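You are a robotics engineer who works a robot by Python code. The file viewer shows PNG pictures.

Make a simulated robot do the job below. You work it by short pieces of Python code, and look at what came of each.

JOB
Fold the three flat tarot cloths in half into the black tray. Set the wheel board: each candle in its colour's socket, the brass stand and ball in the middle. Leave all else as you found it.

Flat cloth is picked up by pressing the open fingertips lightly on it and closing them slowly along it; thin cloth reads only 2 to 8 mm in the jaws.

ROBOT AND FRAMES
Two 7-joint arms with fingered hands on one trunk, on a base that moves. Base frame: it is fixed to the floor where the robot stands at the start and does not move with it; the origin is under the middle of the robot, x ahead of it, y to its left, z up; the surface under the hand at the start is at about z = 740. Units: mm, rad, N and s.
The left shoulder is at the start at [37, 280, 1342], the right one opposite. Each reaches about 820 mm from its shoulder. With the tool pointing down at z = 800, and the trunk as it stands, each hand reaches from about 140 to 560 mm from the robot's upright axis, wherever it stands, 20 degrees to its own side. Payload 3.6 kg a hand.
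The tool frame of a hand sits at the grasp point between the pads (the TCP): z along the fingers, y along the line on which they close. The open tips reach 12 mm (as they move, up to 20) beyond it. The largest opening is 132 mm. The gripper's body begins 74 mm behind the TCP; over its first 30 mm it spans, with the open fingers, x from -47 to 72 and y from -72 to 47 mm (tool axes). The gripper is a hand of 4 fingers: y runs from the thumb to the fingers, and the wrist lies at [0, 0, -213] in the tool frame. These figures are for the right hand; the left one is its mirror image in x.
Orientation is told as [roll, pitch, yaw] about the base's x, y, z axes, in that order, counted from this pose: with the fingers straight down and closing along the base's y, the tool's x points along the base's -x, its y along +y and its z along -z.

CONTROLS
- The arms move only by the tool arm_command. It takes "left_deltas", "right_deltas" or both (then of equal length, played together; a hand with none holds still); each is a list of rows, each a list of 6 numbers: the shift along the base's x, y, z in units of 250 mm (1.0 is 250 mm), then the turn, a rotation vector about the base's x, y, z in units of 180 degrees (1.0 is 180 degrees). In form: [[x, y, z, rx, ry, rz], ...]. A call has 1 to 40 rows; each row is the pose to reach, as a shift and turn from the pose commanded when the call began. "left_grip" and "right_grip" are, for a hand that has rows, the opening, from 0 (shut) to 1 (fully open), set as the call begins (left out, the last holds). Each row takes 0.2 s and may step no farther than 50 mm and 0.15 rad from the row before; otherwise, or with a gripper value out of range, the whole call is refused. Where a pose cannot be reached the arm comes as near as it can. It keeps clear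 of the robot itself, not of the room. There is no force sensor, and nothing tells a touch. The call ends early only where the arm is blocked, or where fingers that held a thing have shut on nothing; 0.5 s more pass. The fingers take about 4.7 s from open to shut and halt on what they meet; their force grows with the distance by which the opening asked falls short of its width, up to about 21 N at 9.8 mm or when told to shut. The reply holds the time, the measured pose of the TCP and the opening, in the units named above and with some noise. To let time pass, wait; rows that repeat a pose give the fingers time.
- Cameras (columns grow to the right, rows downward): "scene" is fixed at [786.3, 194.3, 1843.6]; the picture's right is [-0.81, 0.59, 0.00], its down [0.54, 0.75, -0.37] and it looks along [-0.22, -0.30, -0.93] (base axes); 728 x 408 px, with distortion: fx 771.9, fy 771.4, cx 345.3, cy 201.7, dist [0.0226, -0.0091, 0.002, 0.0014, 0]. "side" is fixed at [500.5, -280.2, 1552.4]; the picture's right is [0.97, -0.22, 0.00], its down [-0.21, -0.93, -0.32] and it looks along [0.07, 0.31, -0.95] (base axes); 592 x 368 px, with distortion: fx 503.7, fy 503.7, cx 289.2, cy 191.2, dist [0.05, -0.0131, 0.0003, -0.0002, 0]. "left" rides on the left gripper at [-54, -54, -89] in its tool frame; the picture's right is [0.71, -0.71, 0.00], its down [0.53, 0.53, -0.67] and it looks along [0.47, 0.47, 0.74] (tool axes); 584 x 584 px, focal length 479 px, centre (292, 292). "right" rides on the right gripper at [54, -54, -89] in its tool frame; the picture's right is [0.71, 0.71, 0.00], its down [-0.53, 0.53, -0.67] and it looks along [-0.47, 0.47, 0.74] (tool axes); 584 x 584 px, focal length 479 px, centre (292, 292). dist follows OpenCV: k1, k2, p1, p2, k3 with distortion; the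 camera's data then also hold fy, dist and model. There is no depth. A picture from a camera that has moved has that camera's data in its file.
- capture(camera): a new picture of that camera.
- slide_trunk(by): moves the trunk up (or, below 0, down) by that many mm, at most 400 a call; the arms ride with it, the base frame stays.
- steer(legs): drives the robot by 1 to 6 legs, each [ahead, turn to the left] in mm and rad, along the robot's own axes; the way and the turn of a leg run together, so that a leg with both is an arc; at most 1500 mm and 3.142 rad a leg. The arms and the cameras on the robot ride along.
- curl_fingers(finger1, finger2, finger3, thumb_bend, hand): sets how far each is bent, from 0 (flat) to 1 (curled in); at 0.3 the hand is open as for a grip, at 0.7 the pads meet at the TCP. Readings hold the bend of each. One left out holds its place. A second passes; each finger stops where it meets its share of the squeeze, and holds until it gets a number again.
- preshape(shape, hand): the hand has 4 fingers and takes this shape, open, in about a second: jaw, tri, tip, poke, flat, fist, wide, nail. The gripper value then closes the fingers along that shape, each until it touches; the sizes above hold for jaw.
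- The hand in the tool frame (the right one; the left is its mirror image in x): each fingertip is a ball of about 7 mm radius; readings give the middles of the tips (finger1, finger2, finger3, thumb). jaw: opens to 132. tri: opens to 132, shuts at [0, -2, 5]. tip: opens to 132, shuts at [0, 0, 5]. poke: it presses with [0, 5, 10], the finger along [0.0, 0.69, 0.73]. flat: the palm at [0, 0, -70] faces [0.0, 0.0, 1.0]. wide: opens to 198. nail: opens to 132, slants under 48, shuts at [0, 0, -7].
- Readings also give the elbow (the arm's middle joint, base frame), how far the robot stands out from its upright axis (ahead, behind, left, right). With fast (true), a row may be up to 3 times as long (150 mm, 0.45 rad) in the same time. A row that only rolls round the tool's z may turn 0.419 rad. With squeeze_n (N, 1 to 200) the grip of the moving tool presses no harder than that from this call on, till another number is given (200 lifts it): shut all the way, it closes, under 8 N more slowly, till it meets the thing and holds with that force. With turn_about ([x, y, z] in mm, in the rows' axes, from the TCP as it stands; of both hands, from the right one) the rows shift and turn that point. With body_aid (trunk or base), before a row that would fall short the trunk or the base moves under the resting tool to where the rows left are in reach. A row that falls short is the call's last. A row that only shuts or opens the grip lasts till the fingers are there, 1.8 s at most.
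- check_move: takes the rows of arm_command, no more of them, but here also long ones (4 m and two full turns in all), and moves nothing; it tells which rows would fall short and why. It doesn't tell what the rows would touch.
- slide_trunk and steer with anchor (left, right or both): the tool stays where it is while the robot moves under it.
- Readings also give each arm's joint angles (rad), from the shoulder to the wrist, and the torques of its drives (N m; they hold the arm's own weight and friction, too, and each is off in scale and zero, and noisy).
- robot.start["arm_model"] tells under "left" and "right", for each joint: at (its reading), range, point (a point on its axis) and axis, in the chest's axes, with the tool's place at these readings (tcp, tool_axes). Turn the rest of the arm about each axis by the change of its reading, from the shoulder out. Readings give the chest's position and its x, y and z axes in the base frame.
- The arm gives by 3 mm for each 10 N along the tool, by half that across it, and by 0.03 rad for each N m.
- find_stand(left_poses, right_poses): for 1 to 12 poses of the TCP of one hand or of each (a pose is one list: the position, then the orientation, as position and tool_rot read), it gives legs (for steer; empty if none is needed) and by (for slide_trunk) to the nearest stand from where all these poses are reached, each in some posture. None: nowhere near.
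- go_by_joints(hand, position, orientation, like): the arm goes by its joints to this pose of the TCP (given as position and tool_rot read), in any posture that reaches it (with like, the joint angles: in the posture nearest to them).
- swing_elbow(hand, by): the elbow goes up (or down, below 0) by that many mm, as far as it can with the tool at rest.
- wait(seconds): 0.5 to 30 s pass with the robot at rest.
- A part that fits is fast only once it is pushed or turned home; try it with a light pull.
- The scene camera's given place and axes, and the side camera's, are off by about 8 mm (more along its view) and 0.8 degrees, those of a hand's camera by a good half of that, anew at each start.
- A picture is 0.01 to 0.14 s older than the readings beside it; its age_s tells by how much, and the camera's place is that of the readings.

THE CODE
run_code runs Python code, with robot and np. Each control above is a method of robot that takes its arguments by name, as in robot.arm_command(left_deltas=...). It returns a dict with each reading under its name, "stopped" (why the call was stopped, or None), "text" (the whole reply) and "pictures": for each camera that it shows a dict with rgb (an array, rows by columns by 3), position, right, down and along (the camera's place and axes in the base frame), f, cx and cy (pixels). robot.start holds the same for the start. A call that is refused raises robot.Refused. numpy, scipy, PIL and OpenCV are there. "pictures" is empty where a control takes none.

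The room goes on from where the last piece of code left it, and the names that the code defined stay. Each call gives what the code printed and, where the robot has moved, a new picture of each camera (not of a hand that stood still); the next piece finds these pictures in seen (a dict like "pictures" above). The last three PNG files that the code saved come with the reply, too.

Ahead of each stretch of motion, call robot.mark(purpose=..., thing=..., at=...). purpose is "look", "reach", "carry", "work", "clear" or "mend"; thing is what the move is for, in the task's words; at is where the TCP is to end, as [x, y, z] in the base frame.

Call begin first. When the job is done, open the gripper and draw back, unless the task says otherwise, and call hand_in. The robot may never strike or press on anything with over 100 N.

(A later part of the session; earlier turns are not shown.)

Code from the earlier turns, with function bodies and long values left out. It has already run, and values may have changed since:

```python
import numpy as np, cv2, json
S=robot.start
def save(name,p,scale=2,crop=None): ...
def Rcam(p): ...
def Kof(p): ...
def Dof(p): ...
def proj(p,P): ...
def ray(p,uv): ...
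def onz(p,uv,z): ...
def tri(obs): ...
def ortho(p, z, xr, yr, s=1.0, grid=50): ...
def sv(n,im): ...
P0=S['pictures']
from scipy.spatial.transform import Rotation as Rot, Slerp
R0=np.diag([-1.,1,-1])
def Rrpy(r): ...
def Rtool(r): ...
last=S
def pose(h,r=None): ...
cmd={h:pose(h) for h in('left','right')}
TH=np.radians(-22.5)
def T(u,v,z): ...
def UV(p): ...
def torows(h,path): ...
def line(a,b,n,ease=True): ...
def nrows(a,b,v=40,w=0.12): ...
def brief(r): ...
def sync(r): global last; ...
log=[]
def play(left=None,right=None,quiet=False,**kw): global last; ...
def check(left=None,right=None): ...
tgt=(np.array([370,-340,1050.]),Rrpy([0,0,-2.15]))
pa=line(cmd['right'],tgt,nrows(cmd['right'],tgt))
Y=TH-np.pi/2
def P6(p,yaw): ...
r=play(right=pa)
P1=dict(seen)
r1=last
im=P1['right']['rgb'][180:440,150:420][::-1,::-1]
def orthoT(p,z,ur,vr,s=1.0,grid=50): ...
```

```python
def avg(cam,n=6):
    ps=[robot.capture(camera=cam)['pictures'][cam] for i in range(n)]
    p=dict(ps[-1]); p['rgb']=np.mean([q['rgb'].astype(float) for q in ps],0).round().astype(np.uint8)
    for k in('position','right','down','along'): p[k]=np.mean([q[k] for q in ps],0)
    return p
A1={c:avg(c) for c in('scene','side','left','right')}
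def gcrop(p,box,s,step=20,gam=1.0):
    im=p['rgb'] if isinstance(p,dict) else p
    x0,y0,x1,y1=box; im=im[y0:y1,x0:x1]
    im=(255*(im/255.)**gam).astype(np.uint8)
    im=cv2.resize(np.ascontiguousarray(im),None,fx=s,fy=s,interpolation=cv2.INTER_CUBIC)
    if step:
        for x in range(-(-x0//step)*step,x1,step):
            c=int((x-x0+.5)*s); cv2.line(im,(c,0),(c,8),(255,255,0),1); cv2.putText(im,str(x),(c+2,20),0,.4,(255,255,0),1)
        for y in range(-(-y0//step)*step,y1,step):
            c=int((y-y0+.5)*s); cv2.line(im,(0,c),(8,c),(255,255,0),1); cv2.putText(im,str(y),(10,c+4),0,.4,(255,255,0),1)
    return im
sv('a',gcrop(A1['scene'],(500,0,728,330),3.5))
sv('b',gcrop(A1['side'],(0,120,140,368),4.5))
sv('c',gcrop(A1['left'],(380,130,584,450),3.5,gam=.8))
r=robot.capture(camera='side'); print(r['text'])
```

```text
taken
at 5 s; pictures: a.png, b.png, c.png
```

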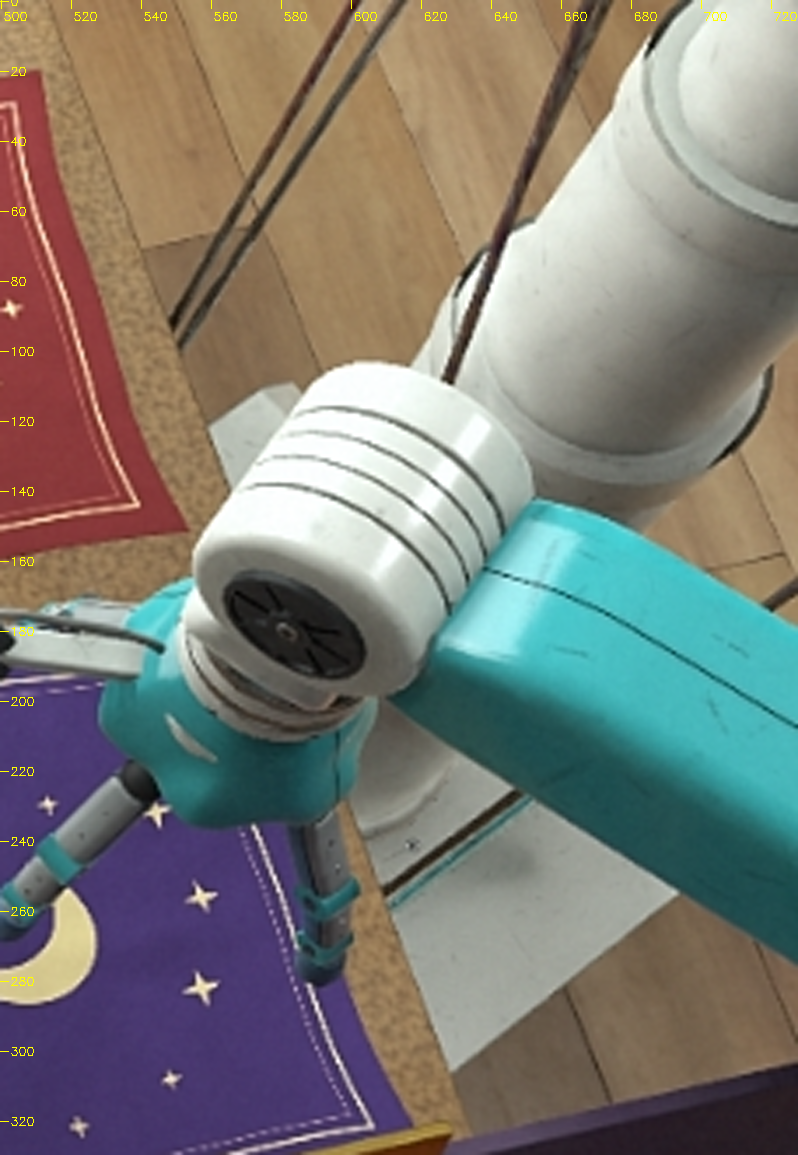

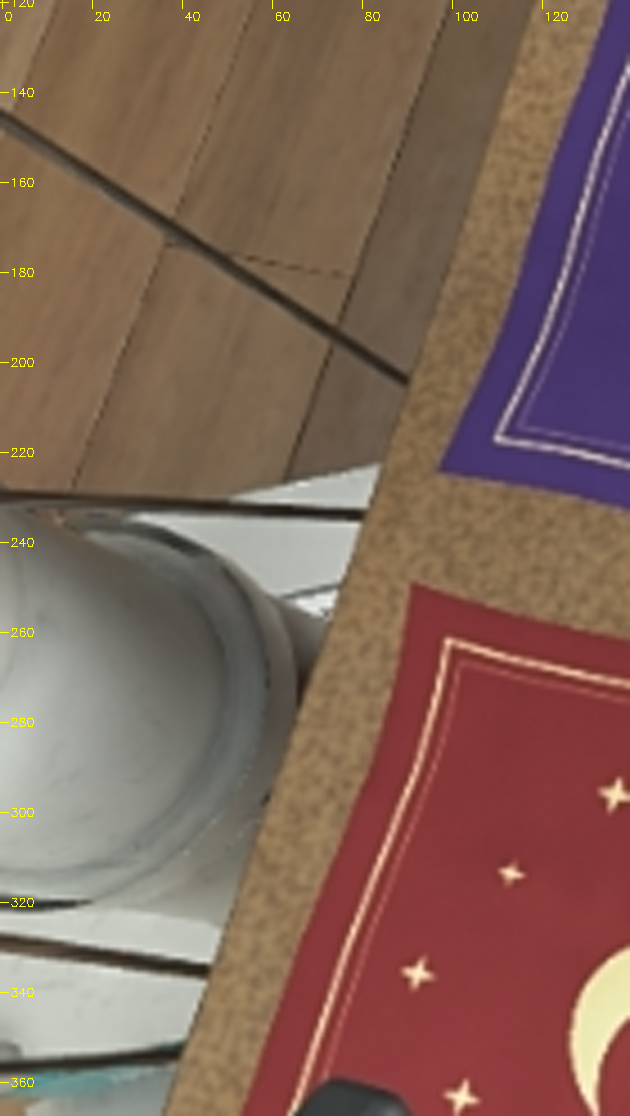

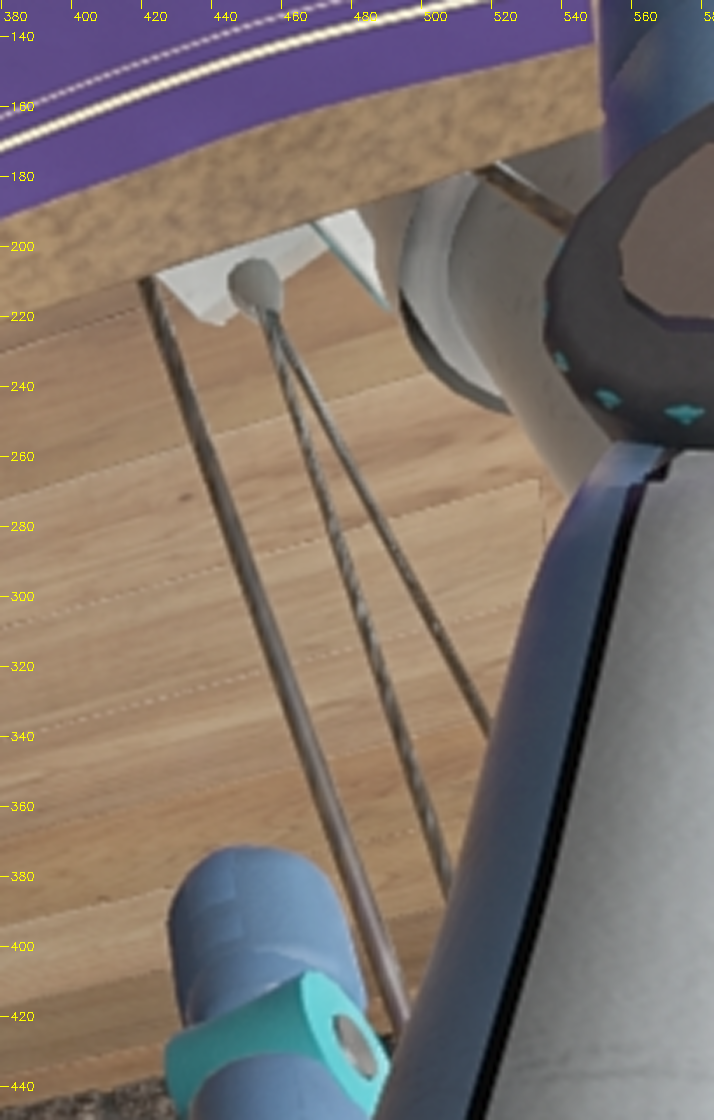

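```python
def plane(p,a,b):
    d=ray(p,[a,b]); n=np.cross(d[0],d[1]); n/=np.linalg.norm(n); return n,n@np.array(p['position'])
sc,sd,ll,rr=A1['scene'],A1['side'],A1['left'],A1['right']
SC={'A':((550,92),(599,0)),'B':((552,99),(614,0)),'C':((628,109),(668,0))}
SD={'a':((90,205),(0,145)),'b':((80,233.5),(0,229.5)),'c':((46,335),(0,328.5)),'d':((40,353),(0,356))}
LL={'i':((422,210),(494,425)),'ii':((456,220),(508,385)),'iii':((458,221),(519,338)),'iv':((518,179),(542,193))}
def atz(p1,p2,z):
    A=np.array([p1[0][:2],p2[0][:2]]);b=np.array([p1[1]-p1[0][2]*z,p2[1]-p2[0][2]*z]);return np.linalg.solve(A,b).round()
for k,v in SC.items():
    for k2,v2 in SD.items():
        a,b=plane(sc,*v),plane(sd,*v2); print(k,k2,[atz(a,b,z) for z in(200,740,1100)])
for k,v in LL.items():
    for k2,v2 in SD.items():
        a,b=plane(ll,*v),plane(sd,*v2); print(k,k2,[atz(a,b,z) for z in(200,740,1100)])
# column silhouettes
for nm,p,ab in(('sc left',sc,((654,60),(675,27))),('sc right',sc,((712,108),(727,96)))):
    n,d=plane(p,*ab); print(nm,[round(float(n@np.array([0,0,z])-d)) for z in(500,700,900)])
for z in (100,150,200): print(z,onz(sc,[(629,306),(693,254),(560,121),(578,109),(583,109)],z)[:,:2].round().tolist())
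print(last['stands out'])
```

```text
A a [array([332., -50.]), array([310., -49.]), array([295., -48.])]
A b [array([499.,  27.]), array([321., -44.]), array([202., -92.])]
A c [array([ 103., -156.]), array([ 104., -144.]), array([ 104., -137.])]
A d [array([ 102., -156.]), array([  48., -170.]), array([  11., -180.])]
B a [array([349., -67.]), array([312., -51.]), array([287., -41.])]
B b [array([551.,  12.]), array([326., -46.]), array([176., -84.])]
B c [array([ 111., -159.]), array([  88., -138.]), array([  73., -124.])]
B d [array([ 113., -158.]), array([  18., -166.]), array([ -45., -170.])]
C a [array([166., 122.]), array([210.,  55.]), array([239.,  10.])]
C b [array([168., 123.]), array([132.,  10.]), array([108., -65.])]
C c [array([-150.,  -58.]), array([-42., -88.]), array([  31., -108.])]
C d [array([-227., -102.]), array([-134., -140.]), array([ -71., -166.])]
i a [array([182., 106.]), array([133., 135.]), array([100., 154.])]
i b [array([  7., 169.]), array([1867., -489.]), array([3107., -927.])]
i c [array([-10232.,   3848.]), array([-10195.,   3846.]), array([-10171.,   3844.])]
i d [array([1605., -406.]), array([1781., -458.]), array([1898., -493.])]
ii a [array([259.,  26.]), array([168.,  97.]), array([108., 145.])]
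ii b [array([-1187.,   512.]), array([2184., -580.]), array([ 4431., -1308.])]
ii c [array([-4463.,  1613.]), array([-5022.,  1842.]), array([-5395.,  1994.])]
ii d [array([1485., -386.]), array([1859., -471.]), array([2109., -528.])]
iii a [array([190.,  97.]), array([181.,  85.]), array([174.,  76.])]
iii b [array([393.,  58.]), array([-768.,  269.]), array([-1541.,   410.])]
iii c [array([-1297.,   386.]), array([-1160.,   345.]), array([-1069.,   318.])]
iii d [array([ 9569., -1726.]), array([ 9870., -1799.]), array([10071., -1848.])]
iv a [array([158., 131.]), array([238.,  25.]), array([291., -45.])]
iv b [array([149., 128.]), array([161.,   2.]), array([168., -82.])]
iv c [array([-287.,   -5.]), array([-83., -72.]), array([  53., -117.])]
iv d [array([-472.,  -61.]), array([-246., -122.]), array([ -95., -162.])]
sc left [50, 54, 59]
sc right [-26, -46, -66]
100 [[-2.0, 217.0], [-211.0, 213.0], [-196.0, -235.0], [-256.0, -234.0], [-266.0, -226.0]]
150 [[20.0, 216.0], [-183.0, 212.0], [-168.0, -222.0], [-226.0, -221.0], [-236.0, -214.0]]
200 [[43.0, 215.0], [-154.0, 212.0], [-140.0, -210.0], [-196.0, -209.0], [-206.0, -202.0]]
[490.0, 260.0, 410.0, 620.0]
at 5 s; pictures: none, as the robot has not moved
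```

```python
from scipy.optimize import least_squares
from scipy import ndimage as ndi
def stars(p,cols=('purple','red','green')):
    im=p['rgb'].astype(float); g=im.min(2)*0.3+im[...,1]*0.4+im[...,0]*.3
    th=g-ndi.grey_opening(g,size=(15,15))
    lab,n=ndi.label(th>45); out=[]
    for i,s in enumerate(ndi.find_objects(lab)):
        m=lab==i+1; a=m.sum(); h=s[0].stop-s[0].start; w=s[1].stop-s[1].start
        if 4<=a<=400 and max(h,w)<30 and max(h,w)<2.2*min(h,w):
            ring=ndi.binary_dilation(m,iterations=5)&~ndi.binary_dilation(m,iterations=3)
            c=im[ring]; 
            if c.std(0).max()<9:
                mm=ndi.binary_dilation(m,iterations=1); wgt=np.clip(th-20,0,None)*mm
                cy,cx=ndi.center_of_mass(wgt); out.append((cx,cy))
    return np.array(out)
V={'scene':A1['scene'],'side':A1['side'],'left0':A1['left'],'right0':P0['right'],'right1':A1['right']}
ST={}
for k,p in V.items():
    s=stars(p)
    if len(s):
        X=UV(onz(p,s,741)); ok=(X[:,0]>230)&(X[:,0]<460)&(abs(X[:,1]+80)<420); ST[k]=(s[ok],X[ok]); print(k,ok.sum(),X[ok][:,:2].round().astype(int).tolist())
sv('a',gcrop(A1['left'],(0,80,300,480),2.8,gam=.7))
sv('b',gcrop(A1['side'],(60,0,520,150),3,gam=.8))
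```

```text
scene 23 [[335, -173], [376, -165], [306, -148], [279, -123], [415, -140], [252, -88], [413, -100], [274, -51], [400, -68], [379, -39], [301, -18], [343, -24], [340, 121], [383, 130], [312, 151], [401, 169], [262, 207], [419, 200], [275, 244], [421, 243], [300, 279], [386, 270], [344, 289]]
side 19 [[362, 294], [318, 284], [404, 275], [439, 247], [279, 212], [436, 204], [284, 171], [418, 172], [329, 156], [399, 133], [356, 125], [316, -14], [358, -21], [288, -46], [393, -36], [266, -83], [415, -66], [292, -119], [427, -97]]
left0 7 [[402, 310], [334, 158], [365, 295], [290, 172], [322, 285], [284, 213], [297, 251]]
right0 1 [[424, -54]]
right1 4 [[394, -325], [436, -343], [433, -387], [419, -422]]
at 5 s; pictures: a.png, b.png
```

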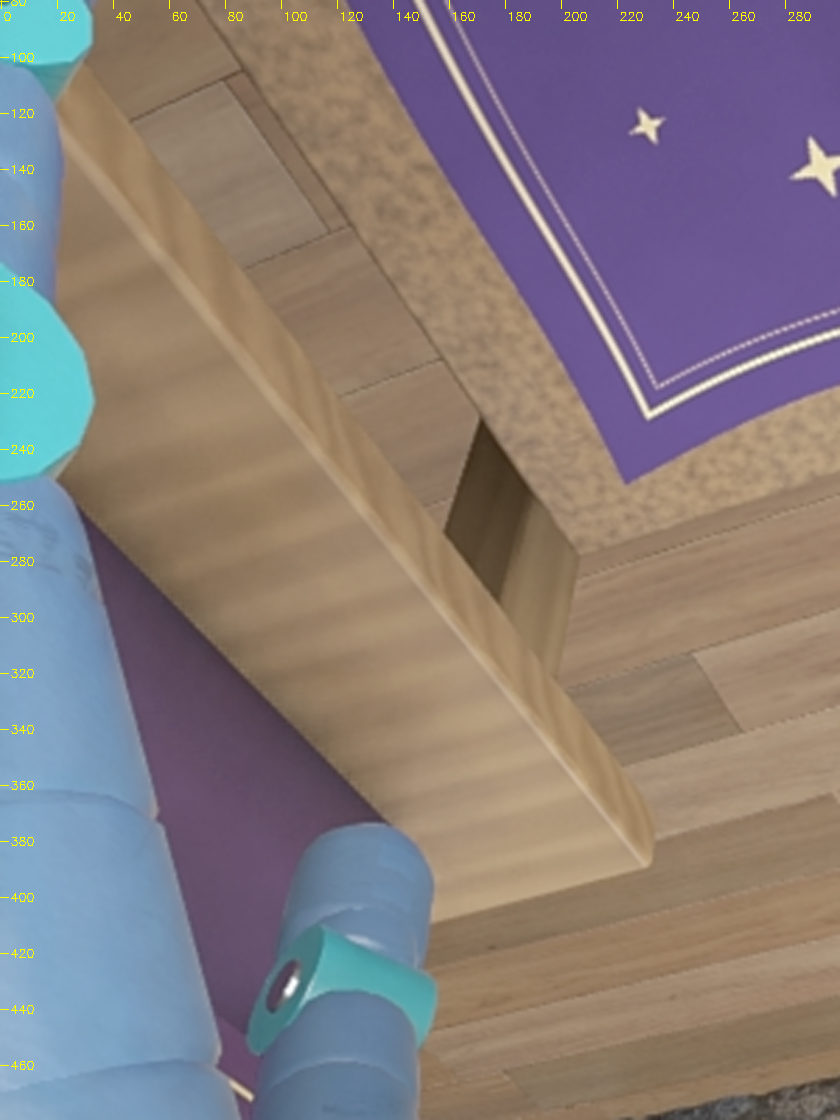

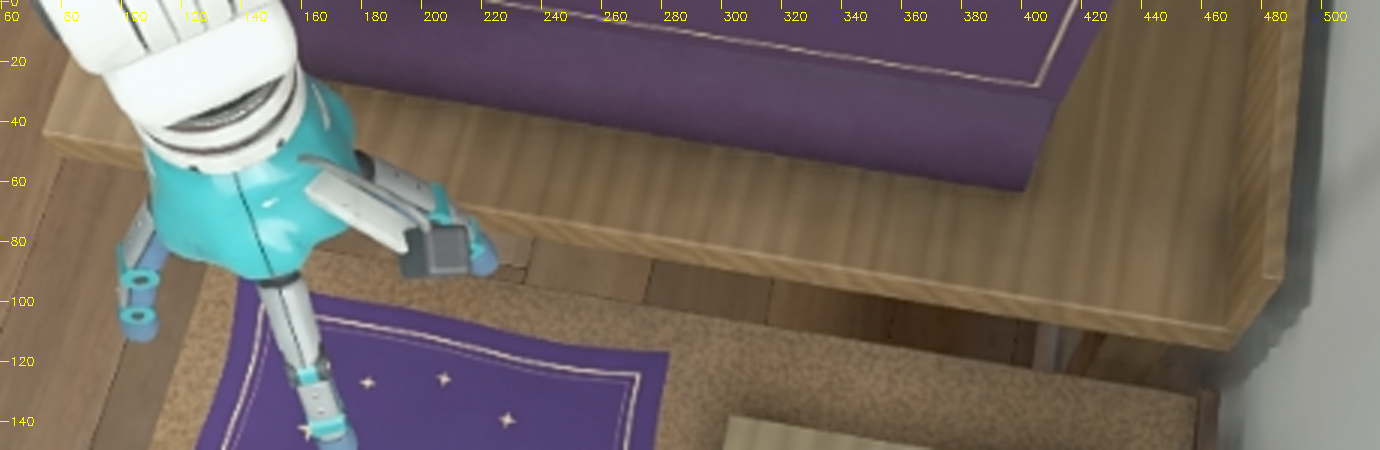

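```python
def ringfit(p,c,rad,dbg=None):
    # outer edge of a coloured ring around a rough centre c; rad = rough outer radius in px
    im=cv2.GaussianBlur(p['rgb'].astype(np.float32),(0,0),0.6); pts=[]
    for a in np.linspace(0,2*np.pi,48,endpoint=False):
        rs=np.arange(0.6*rad,1.45*rad,0.2); x=(c[0]+rs*np.cos(a)).astype(np.float32); y=(c[1]+rs*np.sin(a)).astype(np.float32)
        pr=cv2.remap(im,x[None],y[None],cv2.INTER_LINEAR)[0]; g=np.linalg.norm(np.gradient(pr,axis=0),axis=1); g=ndi.gaussian_filter1d(g,2)
        i=g.argmax(); pts.append((x[i],y[i]))
    pts=np.array(pts,np.float32)
    for it in range(4):
        (cx,cy),(w,h),an=cv2.fitEllipse(pts); t=np.radians(an); d=pts-[cx,cy]
        q=np.hypot((d[:,0]*np.cos(t)+d[:,1]*np.sin(t))/(w/2),(-d[:,0]*np.sin(t)+d[:,1]*np.cos(t))/(h/2)); e=abs(q-1)
        pts=pts[e<max(0.03,np.percentile(e,80))]
    return (cx,cy),(w,h)
rough={'scene':dict(green=(304,233),yellow=(346,239.5),white=(260,298),blue=(284.3,333.5),black=(328.3,340.5),pink=(268.7,256.7),red=(371,273),orange=(364.5,315)),
'side':dict(green=(351.3,261.3),yellow=(316.8,239.5),white=(410,220.5),blue=(399,184),black=(365.6,164.4),pink=(390.5,253),red=(308.4,202.5),orange=(328.6,171.8)),
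'right0':dict(green=(298.5,347),yellow=(377.5,348),white=(247,423),blue=(293,448),black=(356,449),pink=(245,381))}
OBS=[]
for v,d in rough.items():
    for k,c in d.items():
        rad={'scene':12.7,'side':11.7,'right0':(20 if c[1]<400 else 15)}[v]
        cc,wh=ringfit(V[v],c,rad); print(v,k,np.round(cc,1),np.round(wh,1)); 
        OBS.append((v,'s_'+k,cc if np.hypot(cc[0]-c[0],cc[1]-c[1])<2 else c,0.5))
ref=ST['scene'][1]
names={}
for v in('scene','side','left0'):
    for uv,X in zip(*ST[v]):
        off={'scene':(0,0),'side':(16,4),'left0':(21,6)}[v]
        d=np.linalg.norm(ref[:,:2]-(X[:2]-off),axis=1); i=d.argmin()
        if d[i]<9: OBS.append((v,'st%d'%i,tuple(uv),0.4))
sv('a',gcrop(A1['scene'],(330,0,570,220),5,10))
sv('b',gcrop(A1['right'],(140,0,440,310),4,20))
sv('c',gcrop(A1['scene'],(180,0,400,220),5,10))
```

```text
scene green [302.8 230.2] [26.8 30.3]
scene yellow [345.7 239.2] [24.5 26. ]
scene white [259.5 298.1] [25.6 26.8]
scene blue [283.7 334. ] [26.4 28.7]
scene black [328.1 340.9] [27.1 27.2]
scene pink [267.5 256.2] [25.1 27.8]
scene red [372.9 272.1] [26.3 30.5]
scene orange [365.6 315.6] [26.5 30.4]
side green [350.7 262.6] [24.5 27.6]
side yellow [316.4 239.3] [23.8 24.4]
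side white [409.7 220.1] [22.7 24.9]
side blue [399.3 183.5] [22.1 24.9]
side black [365.3 161.6] [23.7 26.6]
side pink [390.4 253.3] [23.7 26.7]
side red [306.5 201.3] [22.9 26.4]
side orange [328.1 171.2] [21.8 23.5]
right0 green [299.  344.3] [36.9 49.1]
right0 yellow [378.8 346.4] [35.  50.8]
right0 white [247.4 422.4] [23.2 40.6]
right0 blue [293.9 448.4] [21.4 37.6]
right0 black [356.6 449. ] [20.3 37.7]
right0 pink [242.1 379. ] [30.6 49.9]
at 5 s; pictures: a.png, b.png, c.png
```

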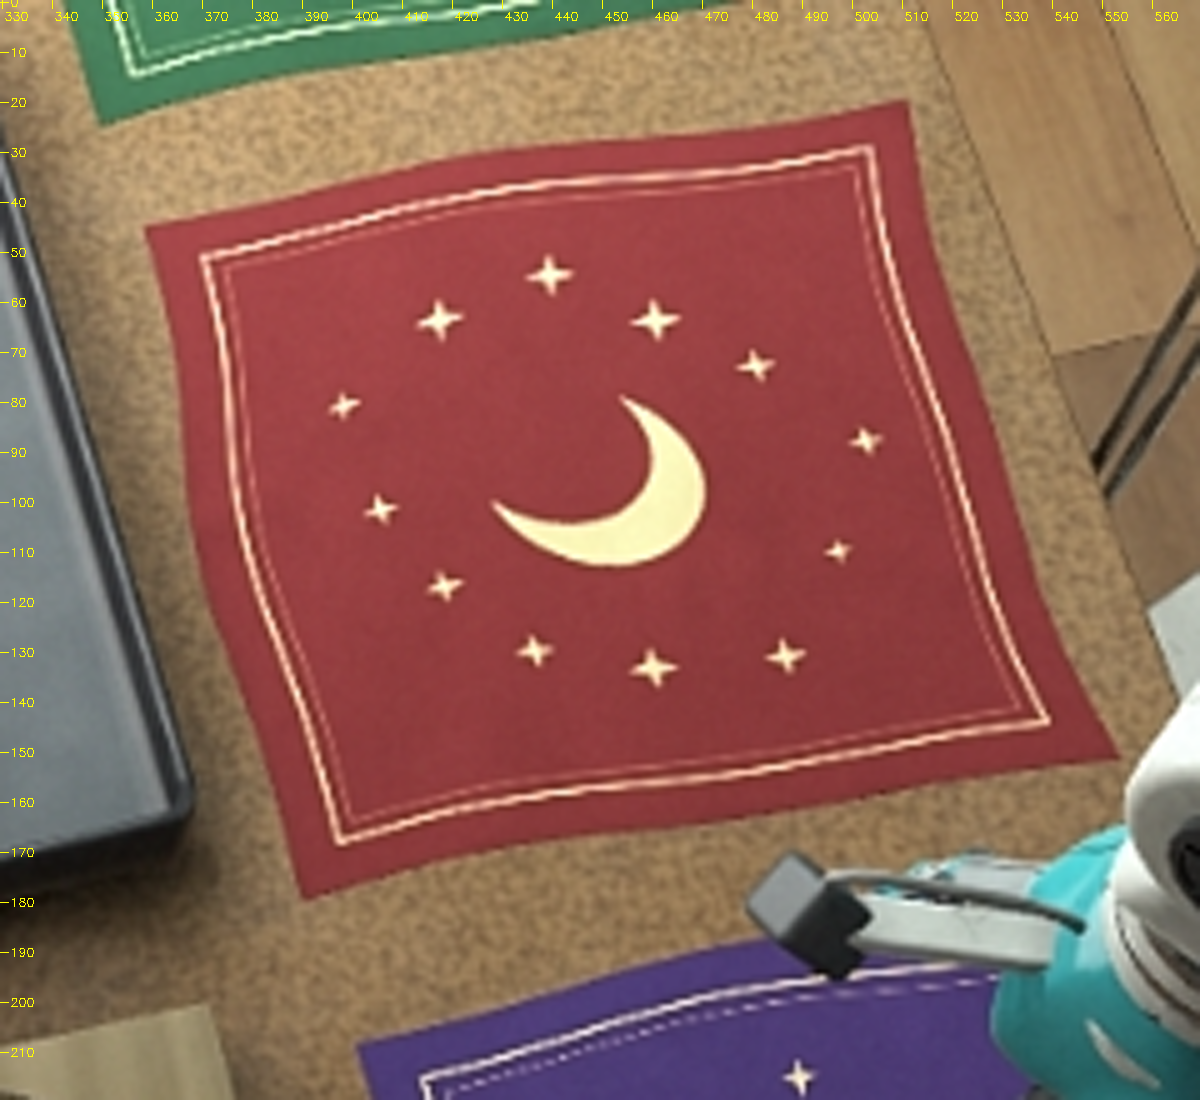

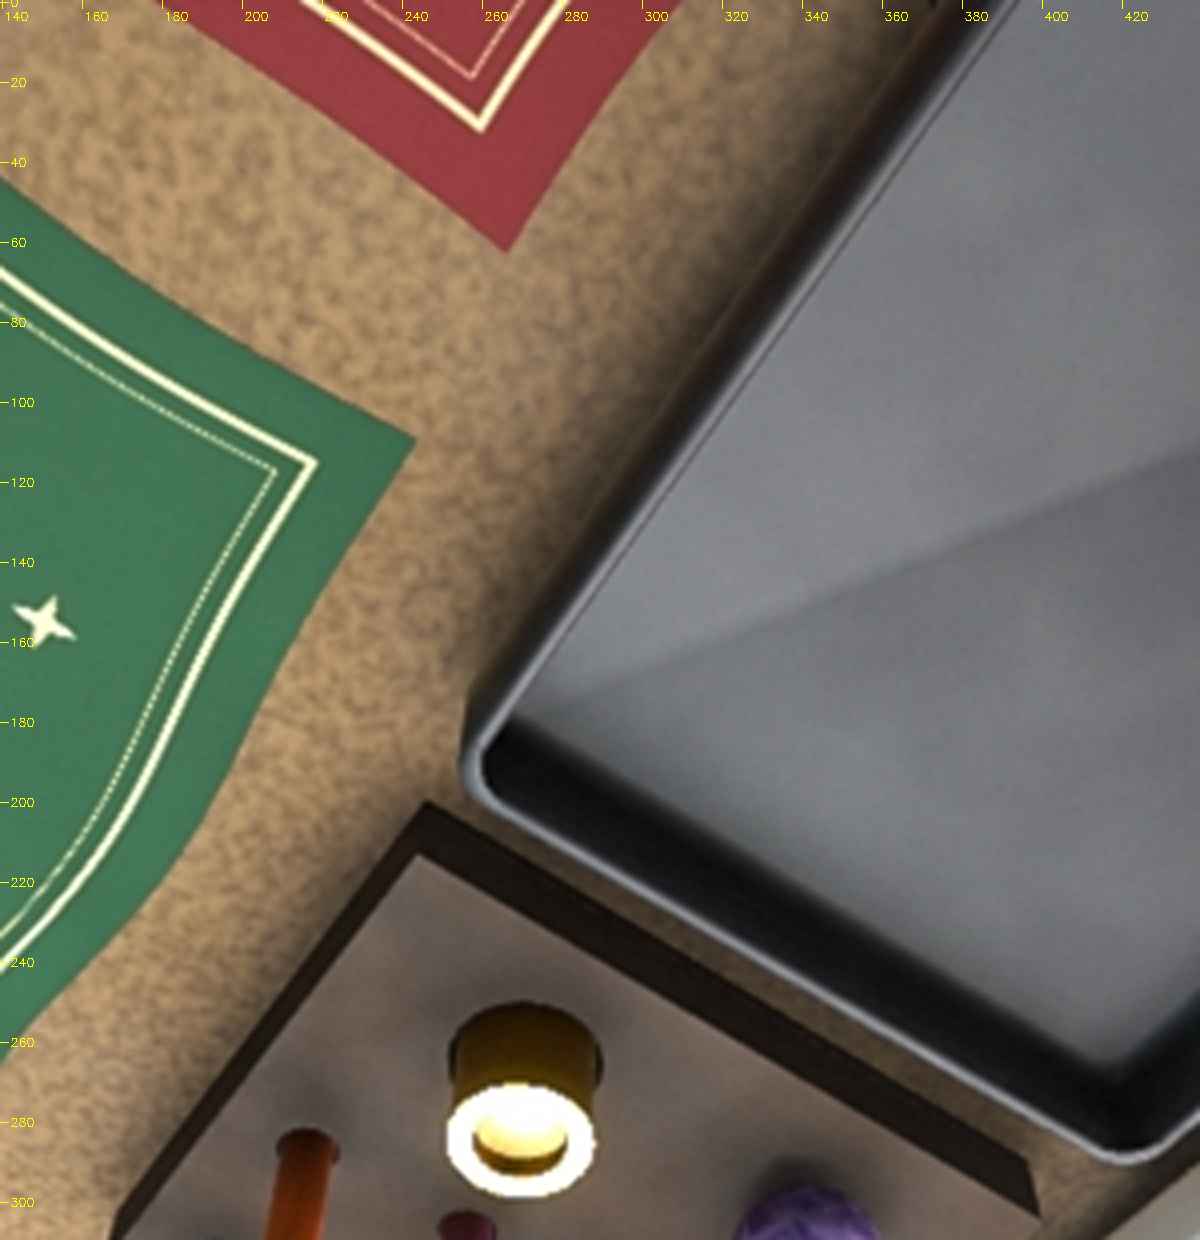

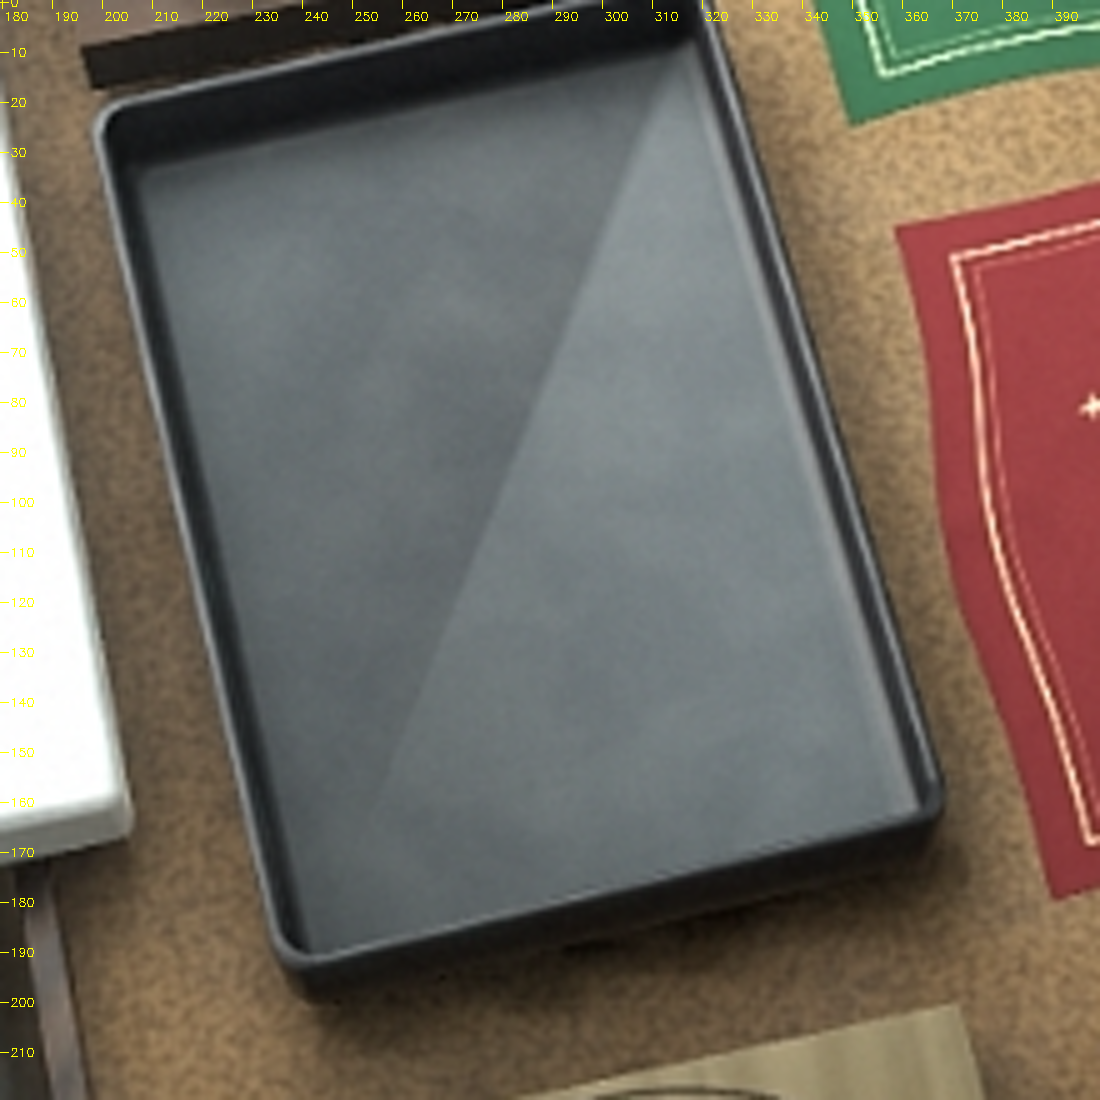

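```python
def ringfit(p,c,rad,asp=1.0):
    im=cv2.GaussianBlur(p['rgb'].astype(np.float32),(0,0),0.5); H,W=im.shape[:2]
    R=int(rad*1.6)+2; x0,y0=max(0,int(c[0])-R),max(0,int(c[1])-R); sub=im[y0:int(c[1])+R+1,x0:int(c[0])+R+1]; s=4
    sub=cv2.resize(sub,None,fx=s,fy=s,interpolation=cv2.INTER_LINEAR)
    yy,xx=np.mgrid[:sub.shape[0],:sub.shape[1]]; xx=(xx+.5)/s-.5+x0; yy=(yy+.5)/s-.5+y0
    q=np.hypot(xx-c[0],(yy-c[1])/asp)/rad
    col=np.median(sub[(q>.55)&(q<.8)],0); bg=np.median(sub[(q>1.2)&(q<1.5)],0); d=col-bg
    t=(sub-bg)@d/(d@d); res=np.linalg.norm(sub-bg-t[...,None]*d,axis=2)/np.linalg.norm(d)
    m=(t>.5)&(res<.45)&(q<1.3); m=ndi.binary_fill_holes(m|(q<.6))
    k=cv2.getStructuringElement(cv2.MORPH_ELLIPSE,(int(rad*asp*s*.7)|1,)*2); m=cv2.morphologyEx(m.astype(np.uint8),cv2.MORPH_OPEN,k)
    cs,_=cv2.findContours(m,cv2.RETR_EXTERNAL,cv2.CHAIN_APPROX_NONE); pts=max(cs,key=len)[:,0].astype(np.float32)
    for it in range(3):
        (cx,cy),(w,h),an=cv2.fitEllipse(pts); t=np.radians(an); d=pts-[cx,cy]
        e=abs(np.hypot((d[:,0]*np.cos(t)+d[:,1]*np.sin(t))/(w/2),(-d[:,0]*np.sin(t)+d[:,1]*np.cos(t))/(h/2))-1)
        pts=pts[e<max(0.02,np.percentile(e,85))]
    return ((cx+.5)/s-.5+x0,(cy+.5)/s-.5+y0),(w/s,h/s)
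OBS=[o for o in OBS if not o[1].startswith('s_')]
for v,d in rough.items():
    for k,c in d.items():
        rad={'scene':12.7,'side':11.7,'right0':(23 if c[1]<400 else 19)}[v]
        cc,wh=ringfit(V[v],c,rad,1 if v!='right0' else (.7 if c[1]<400 else .56)); print(v,k,np.round(cc,1),np.round(wh,1))
        OBS.append((v,'s_'+k,cc,0.4))
man={'scene':dict(red_fr=(358.7,45),red_frg=(370,51),green_fl=(349.7,24.8),green_flg=(356.3,14.4),red_fl=(390,179.5),red_flg=(397.5,168),red_nl=(553,151),red_nlg=(539,143.5),rack_flt=(195.3,8.7),rack_flb=(198,17.5),pur_fr=(401,208.7),pur_nlg=(606,321.3)),
'right1':dict(red_fr=(266,62.3),red_frg=(259.3,31.3),green_fl=(243.3,109.3),green_flg=(217.8,115),rack_flt=(399.3,303.5),rack_flb=(395.8,289.3)),
'right0':dict(red_fl=(471,205),red_flg=(495,179),pur_fr=(486.5,259)),
'side':dict(red_fl=(249.6,286.3),red_nl=(91,249),red_nlg=(99,261.7),pur_fr=(254.3,254.3)),
'left0':dict(pur_nlg=(231,227.7))}
for v,d in man.items():
    for k,c in d.items(): OBS.append((v,k,c,0.8))
def tipsW(r,h):
    p,R=pose(h,r); return p+np.array(r[h+'_fingertips'])@(R.as_matrix()@R0).T
tl=tipsW(r1,'left'); tr=tipsW(S,'right'); print(tl,tr)
KNOWN=[('side',tl[2],(105.8,108)),('side',tl[3],(172,148)),('side',tl[0],(220,85.5)),('scene',tl[0],(501.5,262)),('scene',tl[1],(592,275)),('scene',tr[2],(273.5,86.5)),('scene',tr[1],(348.5,96)),('scene',tr[0],(359.5,31))]
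def corr(p,x,off=None):
    q=dict(p); R=Rcam(p); R2=Rot.from_rotvec(x[:3]).as_matrix()@R
    q['position']=np.array(p['position'])+R.T@x[3:6]
    if off is not None:
        q['position']=q['position']+off[:3]; R2=R2@Rot.from_rotvec(off[3:]).as_matrix()
    q['right'],q['down'],q['along']=R2; return q
def camof(v): return 'left' if v.startswith('left') else 'right' if v.startswith('right') else v
CAMS=['scene','side','left','right']
def flat(n): return n.startswith(('st','red_','green_','pur_'))
def BA():
    hv=[v for v in V if v not in('scene','side')]
    cnt={}
    for o in OBS: cnt.setdefault(o[1],[]).append(o)
    nm=[n for n in cnt if len(cnt[n])>=2]
    X0=np.array([tri([(V[o[0]],o[2]) for o in cnt[n]])[0] for n in nm])
    def un(x):
        c={k:x[6*i:6*i+6] for i,k in enumerate(CAMS)}; o={v:x[24+6*i:30+6*i] for i,v in enumerate(hv)}
        return c,o,x[24+6*len(hv)],x[25+6*len(hv)],x[26+6*len(hv):].reshape(-1,3)
    byv={v:[(nm.index(o[1]),o[2],o[3]) for o in OBS if o[0]==v and o[1] in nm] for v in V}
    fl=np.array([flat(n) for n in nm]); so=np.array([n.startswith('s_') for n in nm])
    def f(x):
        c,o,zt,zb,X=un(x); r=[]
        Q={v:corr(V[v],c[camof(v)],o.get(v)) for v in V}
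        for v,l in byv.items():
            if l: r.append(((proj(Q[v],X[[a[0] for a in l]])-np.array([a[1] for a in l]))/np.array([a[2] for a in l])[:,None]).ravel())
        for v,P,uv in KNOWN: r.append((proj(Q[v],P)[0]-uv)/3.)
        for k in CAMS: r.append(c[k]/(np.array([.009,.009,.009,5,5,9]) if k in('scene','side') else np.array([.005,.005,.005,3,3,4])))
        for v in hv: r.append(o[v]/np.array([2,2,2,.003,.003,.003]))
        r+= [(X[fl,2]-zt)/.5,(X[so,2]-zb)/.2,[(zt-741.5)/4]]
        return np.concatenate(r)
    x0=np.r_[np.zeros(24+6*len(hv)),741,770,X0.ravel()]
    s=least_squares(f,x0,loss='soft_l1',x_scale='jac'); c,o,zt,zb,X=un(s.x)
    print('cost',s.cost,len(s.fun),'zt',zt,'zb',zb)
    for k in CAMS: print(k,np.degrees(c[k][:3]),c[k][3:])
    for k in o: print(k,o[k][:3],np.degrees(o[k][3:]))
    return c,o,zt,zb,dict(zip(nm,X))
CC,OO,ZT,ZB,XX=BA()
Q={v:corr(V[v],CC[camof(v)],OO.get(v)) for v in V}
for n,X in XX.items():
    if not n.startswith('st'): print(n,UV(X))
for v,P,uv in KNOWN: print(v,proj(Q[v],P)[0]-uv)
```

```text
scene green [303.7 233. ] [23.9 25.2]
scene yellow [345.7 239.2] [24.2 25.6]
scene white [259.6 297.9] [25.4 26.6]
scene blue [284.  333.6] [26.1 26.9]
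scene black [328.  340.8] [26.5 26.8]
scene pink [268.3 256.5] [24.4 26. ]
scene red [370.9 272.9] [24.9 25.7]
scene orange [364.3 314.9] [26.1 26.5]
side green [351. 261.] [23.3 24.5]
side yellow [316.5 239.4] [23.4 24. ]
side white [409.6 220.2] [22.5 24.5]
side blue [398.8 183.5] [21.5 23.5]
side black [365.3 164.1] [20.8 22.8]
side pink [390.  252.9] [23.4 25.2]
side red [307.9 201.9] [22.1 22.9]
side orange [328.2 171.4] [21.4 23. ]
right0 green [298.6 346.6] [31.9 47.3]
right0 yellow [377.6 348.2] [31.7 48.3]
right0 white [247.6 422.3] [23.1 40.6]
right0 blue [293.8 448.2] [20.3 37.3]
right0 black [356.6 449. ] [19.7 37.4]
right0 pink [244.6 380.8] [27.7 44.7]
[[487.83  74.93 959.71]
 [414.59 147.78 958.61]
 [341.84  74.73 958.89]
 [415.28   2.28 959.49]] [[ 414.5  -303.26  923.2 ]
 [ 486.23 -231.29  922.92]
 [ 559.2  -304.21  922.6 ]
 [ 486.97 -376.19  922.78]]
cost 10.273589208381216 276 zt 742.5042864022774 zb 767.7770594943721
scene [ 0.47  0.38 -0.62] [-6.51 -2.53  2.98]
side [-0.15  0.02  0.2 ] [-0.21  0.07 12.08]
left [ 0.08  0.06 -0.33] [0.58 0.71 0.94]
right [-0.13 -0.05  0.19] [ 0.49 -1.14 -5.08]
left0 [-0.46  0.09  0.03] [ 0.01 -0.05  0.08]
right0 [-0.01 -0.53 -0.26] [ 0.11  0.01 -0.1 ]
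right1 [0.47 0.65 0.55] [0.   0.05 0.04]
s_green [638.34  95.76 767.74]
s_yellow [581.01 120.48 767.81]
s_white [721.16 176.24 767.76]
s_blue [698.16 234.71 767.79]
s_black [640.55 259.41 767.8 ]
s_pink [696.44 118.77 767.76]
s_red [557.83 178.76 767.77]
s_orange [582.3  236.05 767.78]
red_fr [ 476.93 -214.24  742.5 ]
red_frg [ 461.01 -198.53  742.47]
green_fl [ 481.31 -256.34  742.48]
green_flg [ 465.94 -272.89  742.52]
red_fl [489.58  33.88 742.46]
red_flg [472.76  19.5  742.67]
red_nl [229.26  49.3  742.54]
red_nlg [246.89  31.82 742.54]
rack_flt [ 726.86 -334.68  764.04]
rack_flb [ 727.06 -334.75  740.15]
pur_fr [485.85  84.73 742.46]
pur_nlg [247.21 321.99 742.49]
side [ 1.45 -0.49]
side [ 0.98 -1.22]
side [-0.13 -0.01]
scene [-0.11 -0.19]
scene [-2.58 -0.52]
scene [ 1.   -1.41]
scene [ 0.88 -1.4 ]
scene [0.6  0.34]
at 5 s; pictures: none, as the robot has not moved
```

```python
sc,sd,ll,r0_,r1_=Q['scene'],Q['side'],Q['left0'],Q['right0'],Q['right1']
def lineUV(obs,axis):
    # a horizontal line along table axis ('u' or 'v') seen in several pictures: returns (other coord, z)
    A=[];b=[]
    for p,uvs in obs:
        for d in ray(p,uvs):
            o=UV(p['position']); d=UV(d); i=1 if axis=='u' else 0
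            n=np.array([d[2],-d[i]]); n/=np.linalg.norm(n); A.append(n); b.append(n@o[[i,2]])
    x=np.linalg.lstsq(np.array(A),np.array(b),rcond=None)[0]; return x,(np.array(A)@x-b).round(1)
print('bench corner',UV(tri([(sd,(74.5,43.5)),(ll,(231,388))])[0]))
print('bench edge',lineUV([(sd,[(74.5,43.5),(468,109)]),(ll,[(231,388),(22,122)])],'u'))
print('case bottom',lineUV([(sd,[(161,25),(401,63)]),(ll,[(28,260),(137,372)])],'u'))
zb_=lineUV([(sd,[(161,25),(401,63)]),(ll,[(28,260),(137,372)])],'u')[0]
def onv(p,uv,v):
    d=UV(ray(p,uv)); o=UV(p['position']); return o+d*((v-o[1])/d[:,1])[:,None]
def onu(p,uv,u):
    d=UV(ray(p,uv)); o=UV(p['position']); return o+d*((u-o[0])/d[:,0])[:,None]
print('case corners',onv(sd,[(401,63),(412,34),(426,9)],zb_[0]))
print('scene cam uv',UV(sc['position']),'side',UV(sd['position']))
for v in (380,400,420,440,460): print(v,onv(sc,[(311,401),(545,340),(628,323),(727,303)],v).round().tolist(), onv(sd,[(426,9)],v).round().tolist())
print('tray near rim',lineUV([(r1_,[(265,181),(390,2)]),(sc,[(367,155),(322,5)]),(r0_,[(432,212),(378,5)])],'v'))
print('tray right rim',lineUV([(r1_,[(268,201),(410,286)]),(sc,[(208,19),(290,1)])],'u'))
print('tray left rim',lineUV([(r0_,[(165,303),(420,223)]),(sc,[(245,191.5),(360,163)]),(sd,[(275,304.5),(392,324)])],'u'))
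print('sill',lineUV([(r1_,[(512,258),(215,483)]),(sc,[(202,158),(177,3)])],'v'),lineUV([(r1_,[(512,248),(345,375)]),(sc,[(205.5,165),(181,20)])],'v'))
sv('a',orthoT(sc,ZT,(180,760),(-360,380),1.9,50))
sv('b',orthoT(sd,ZT,(180,560),(-160,420),2,50))
sv('c',orthoT(r1_,764,(450,800),(-600,-250),3,50))
```

```text
bench corner [112.09 388.99 781.89]
bench edge (array([375.41, 797.44]), array([ 4.3, -3.5,  1.5, -2.3]))
case bottom (array([447.25, 788.6 ]), array([ 1.5, -1.5, -0.7,  0.6]))
case corners [[675.74 447.25 785.94]
 [675.67 447.25 866.62]
 [681.8  447.25 926.57]]
scene cam uv [ 657.62  475.54 1841.78] side [ 568.79  -63.69 1540.91]
380 [[674.0, 380.0, 1120.0], [454.0, 380.0, 1135.0], [365.0, 380.0, 1111.0], [250.0, 380.0, 1079.0]] [[667.0, 380.0, 1007.0]]
400 [[670.0, 400.0, 1271.0], [496.0, 400.0, 1283.0], [426.0, 400.0, 1264.0], [335.0, 400.0, 1238.0]] [[671.0, 400.0, 983.0]]
420 [[667.0, 420.0, 1422.0], [539.0, 420.0, 1431.0], [488.0, 420.0, 1417.0], [421.0, 420.0, 1398.0]] [[676.0, 420.0, 959.0]]
440 [[664.0, 440.0, 1573.0], [582.0, 440.0, 1579.0], [549.0, 440.0, 1570.0], [506.0, 440.0, 1558.0]] [[680.0, 440.0, 935.0]]
460 [[660.0, 460.0, 1724.0], [624.0, 460.0, 1727.0], [610.0, 460.0, 1723.0], [591.0, 460.0, 1718.0]] [[685.0, 460.0, 911.0]]
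tray near rim (array([519.83, 783.94]), array([ 1.4, -1.2, -1.1,  3.1, -1.7, -0.5]))
tray right rim (array([-301.34,  777.24]), array([ 0.7, -0.7,  0.6, -0.6]))
tray left rim (array([ 11.35, 774.38]), array([-0.4,  0.2,  1.5, -1.6, -1. ,  1.2]))
sill (array([757.92, 774.4 ]), array([ 6.4, -6.7,  4.5, -4.1])) (array([756.45, 769.22]), array([ 3.7, -3.8,  3.3, -3.2]))
at 5 s; pictures: a.png, b.png, c.png
```

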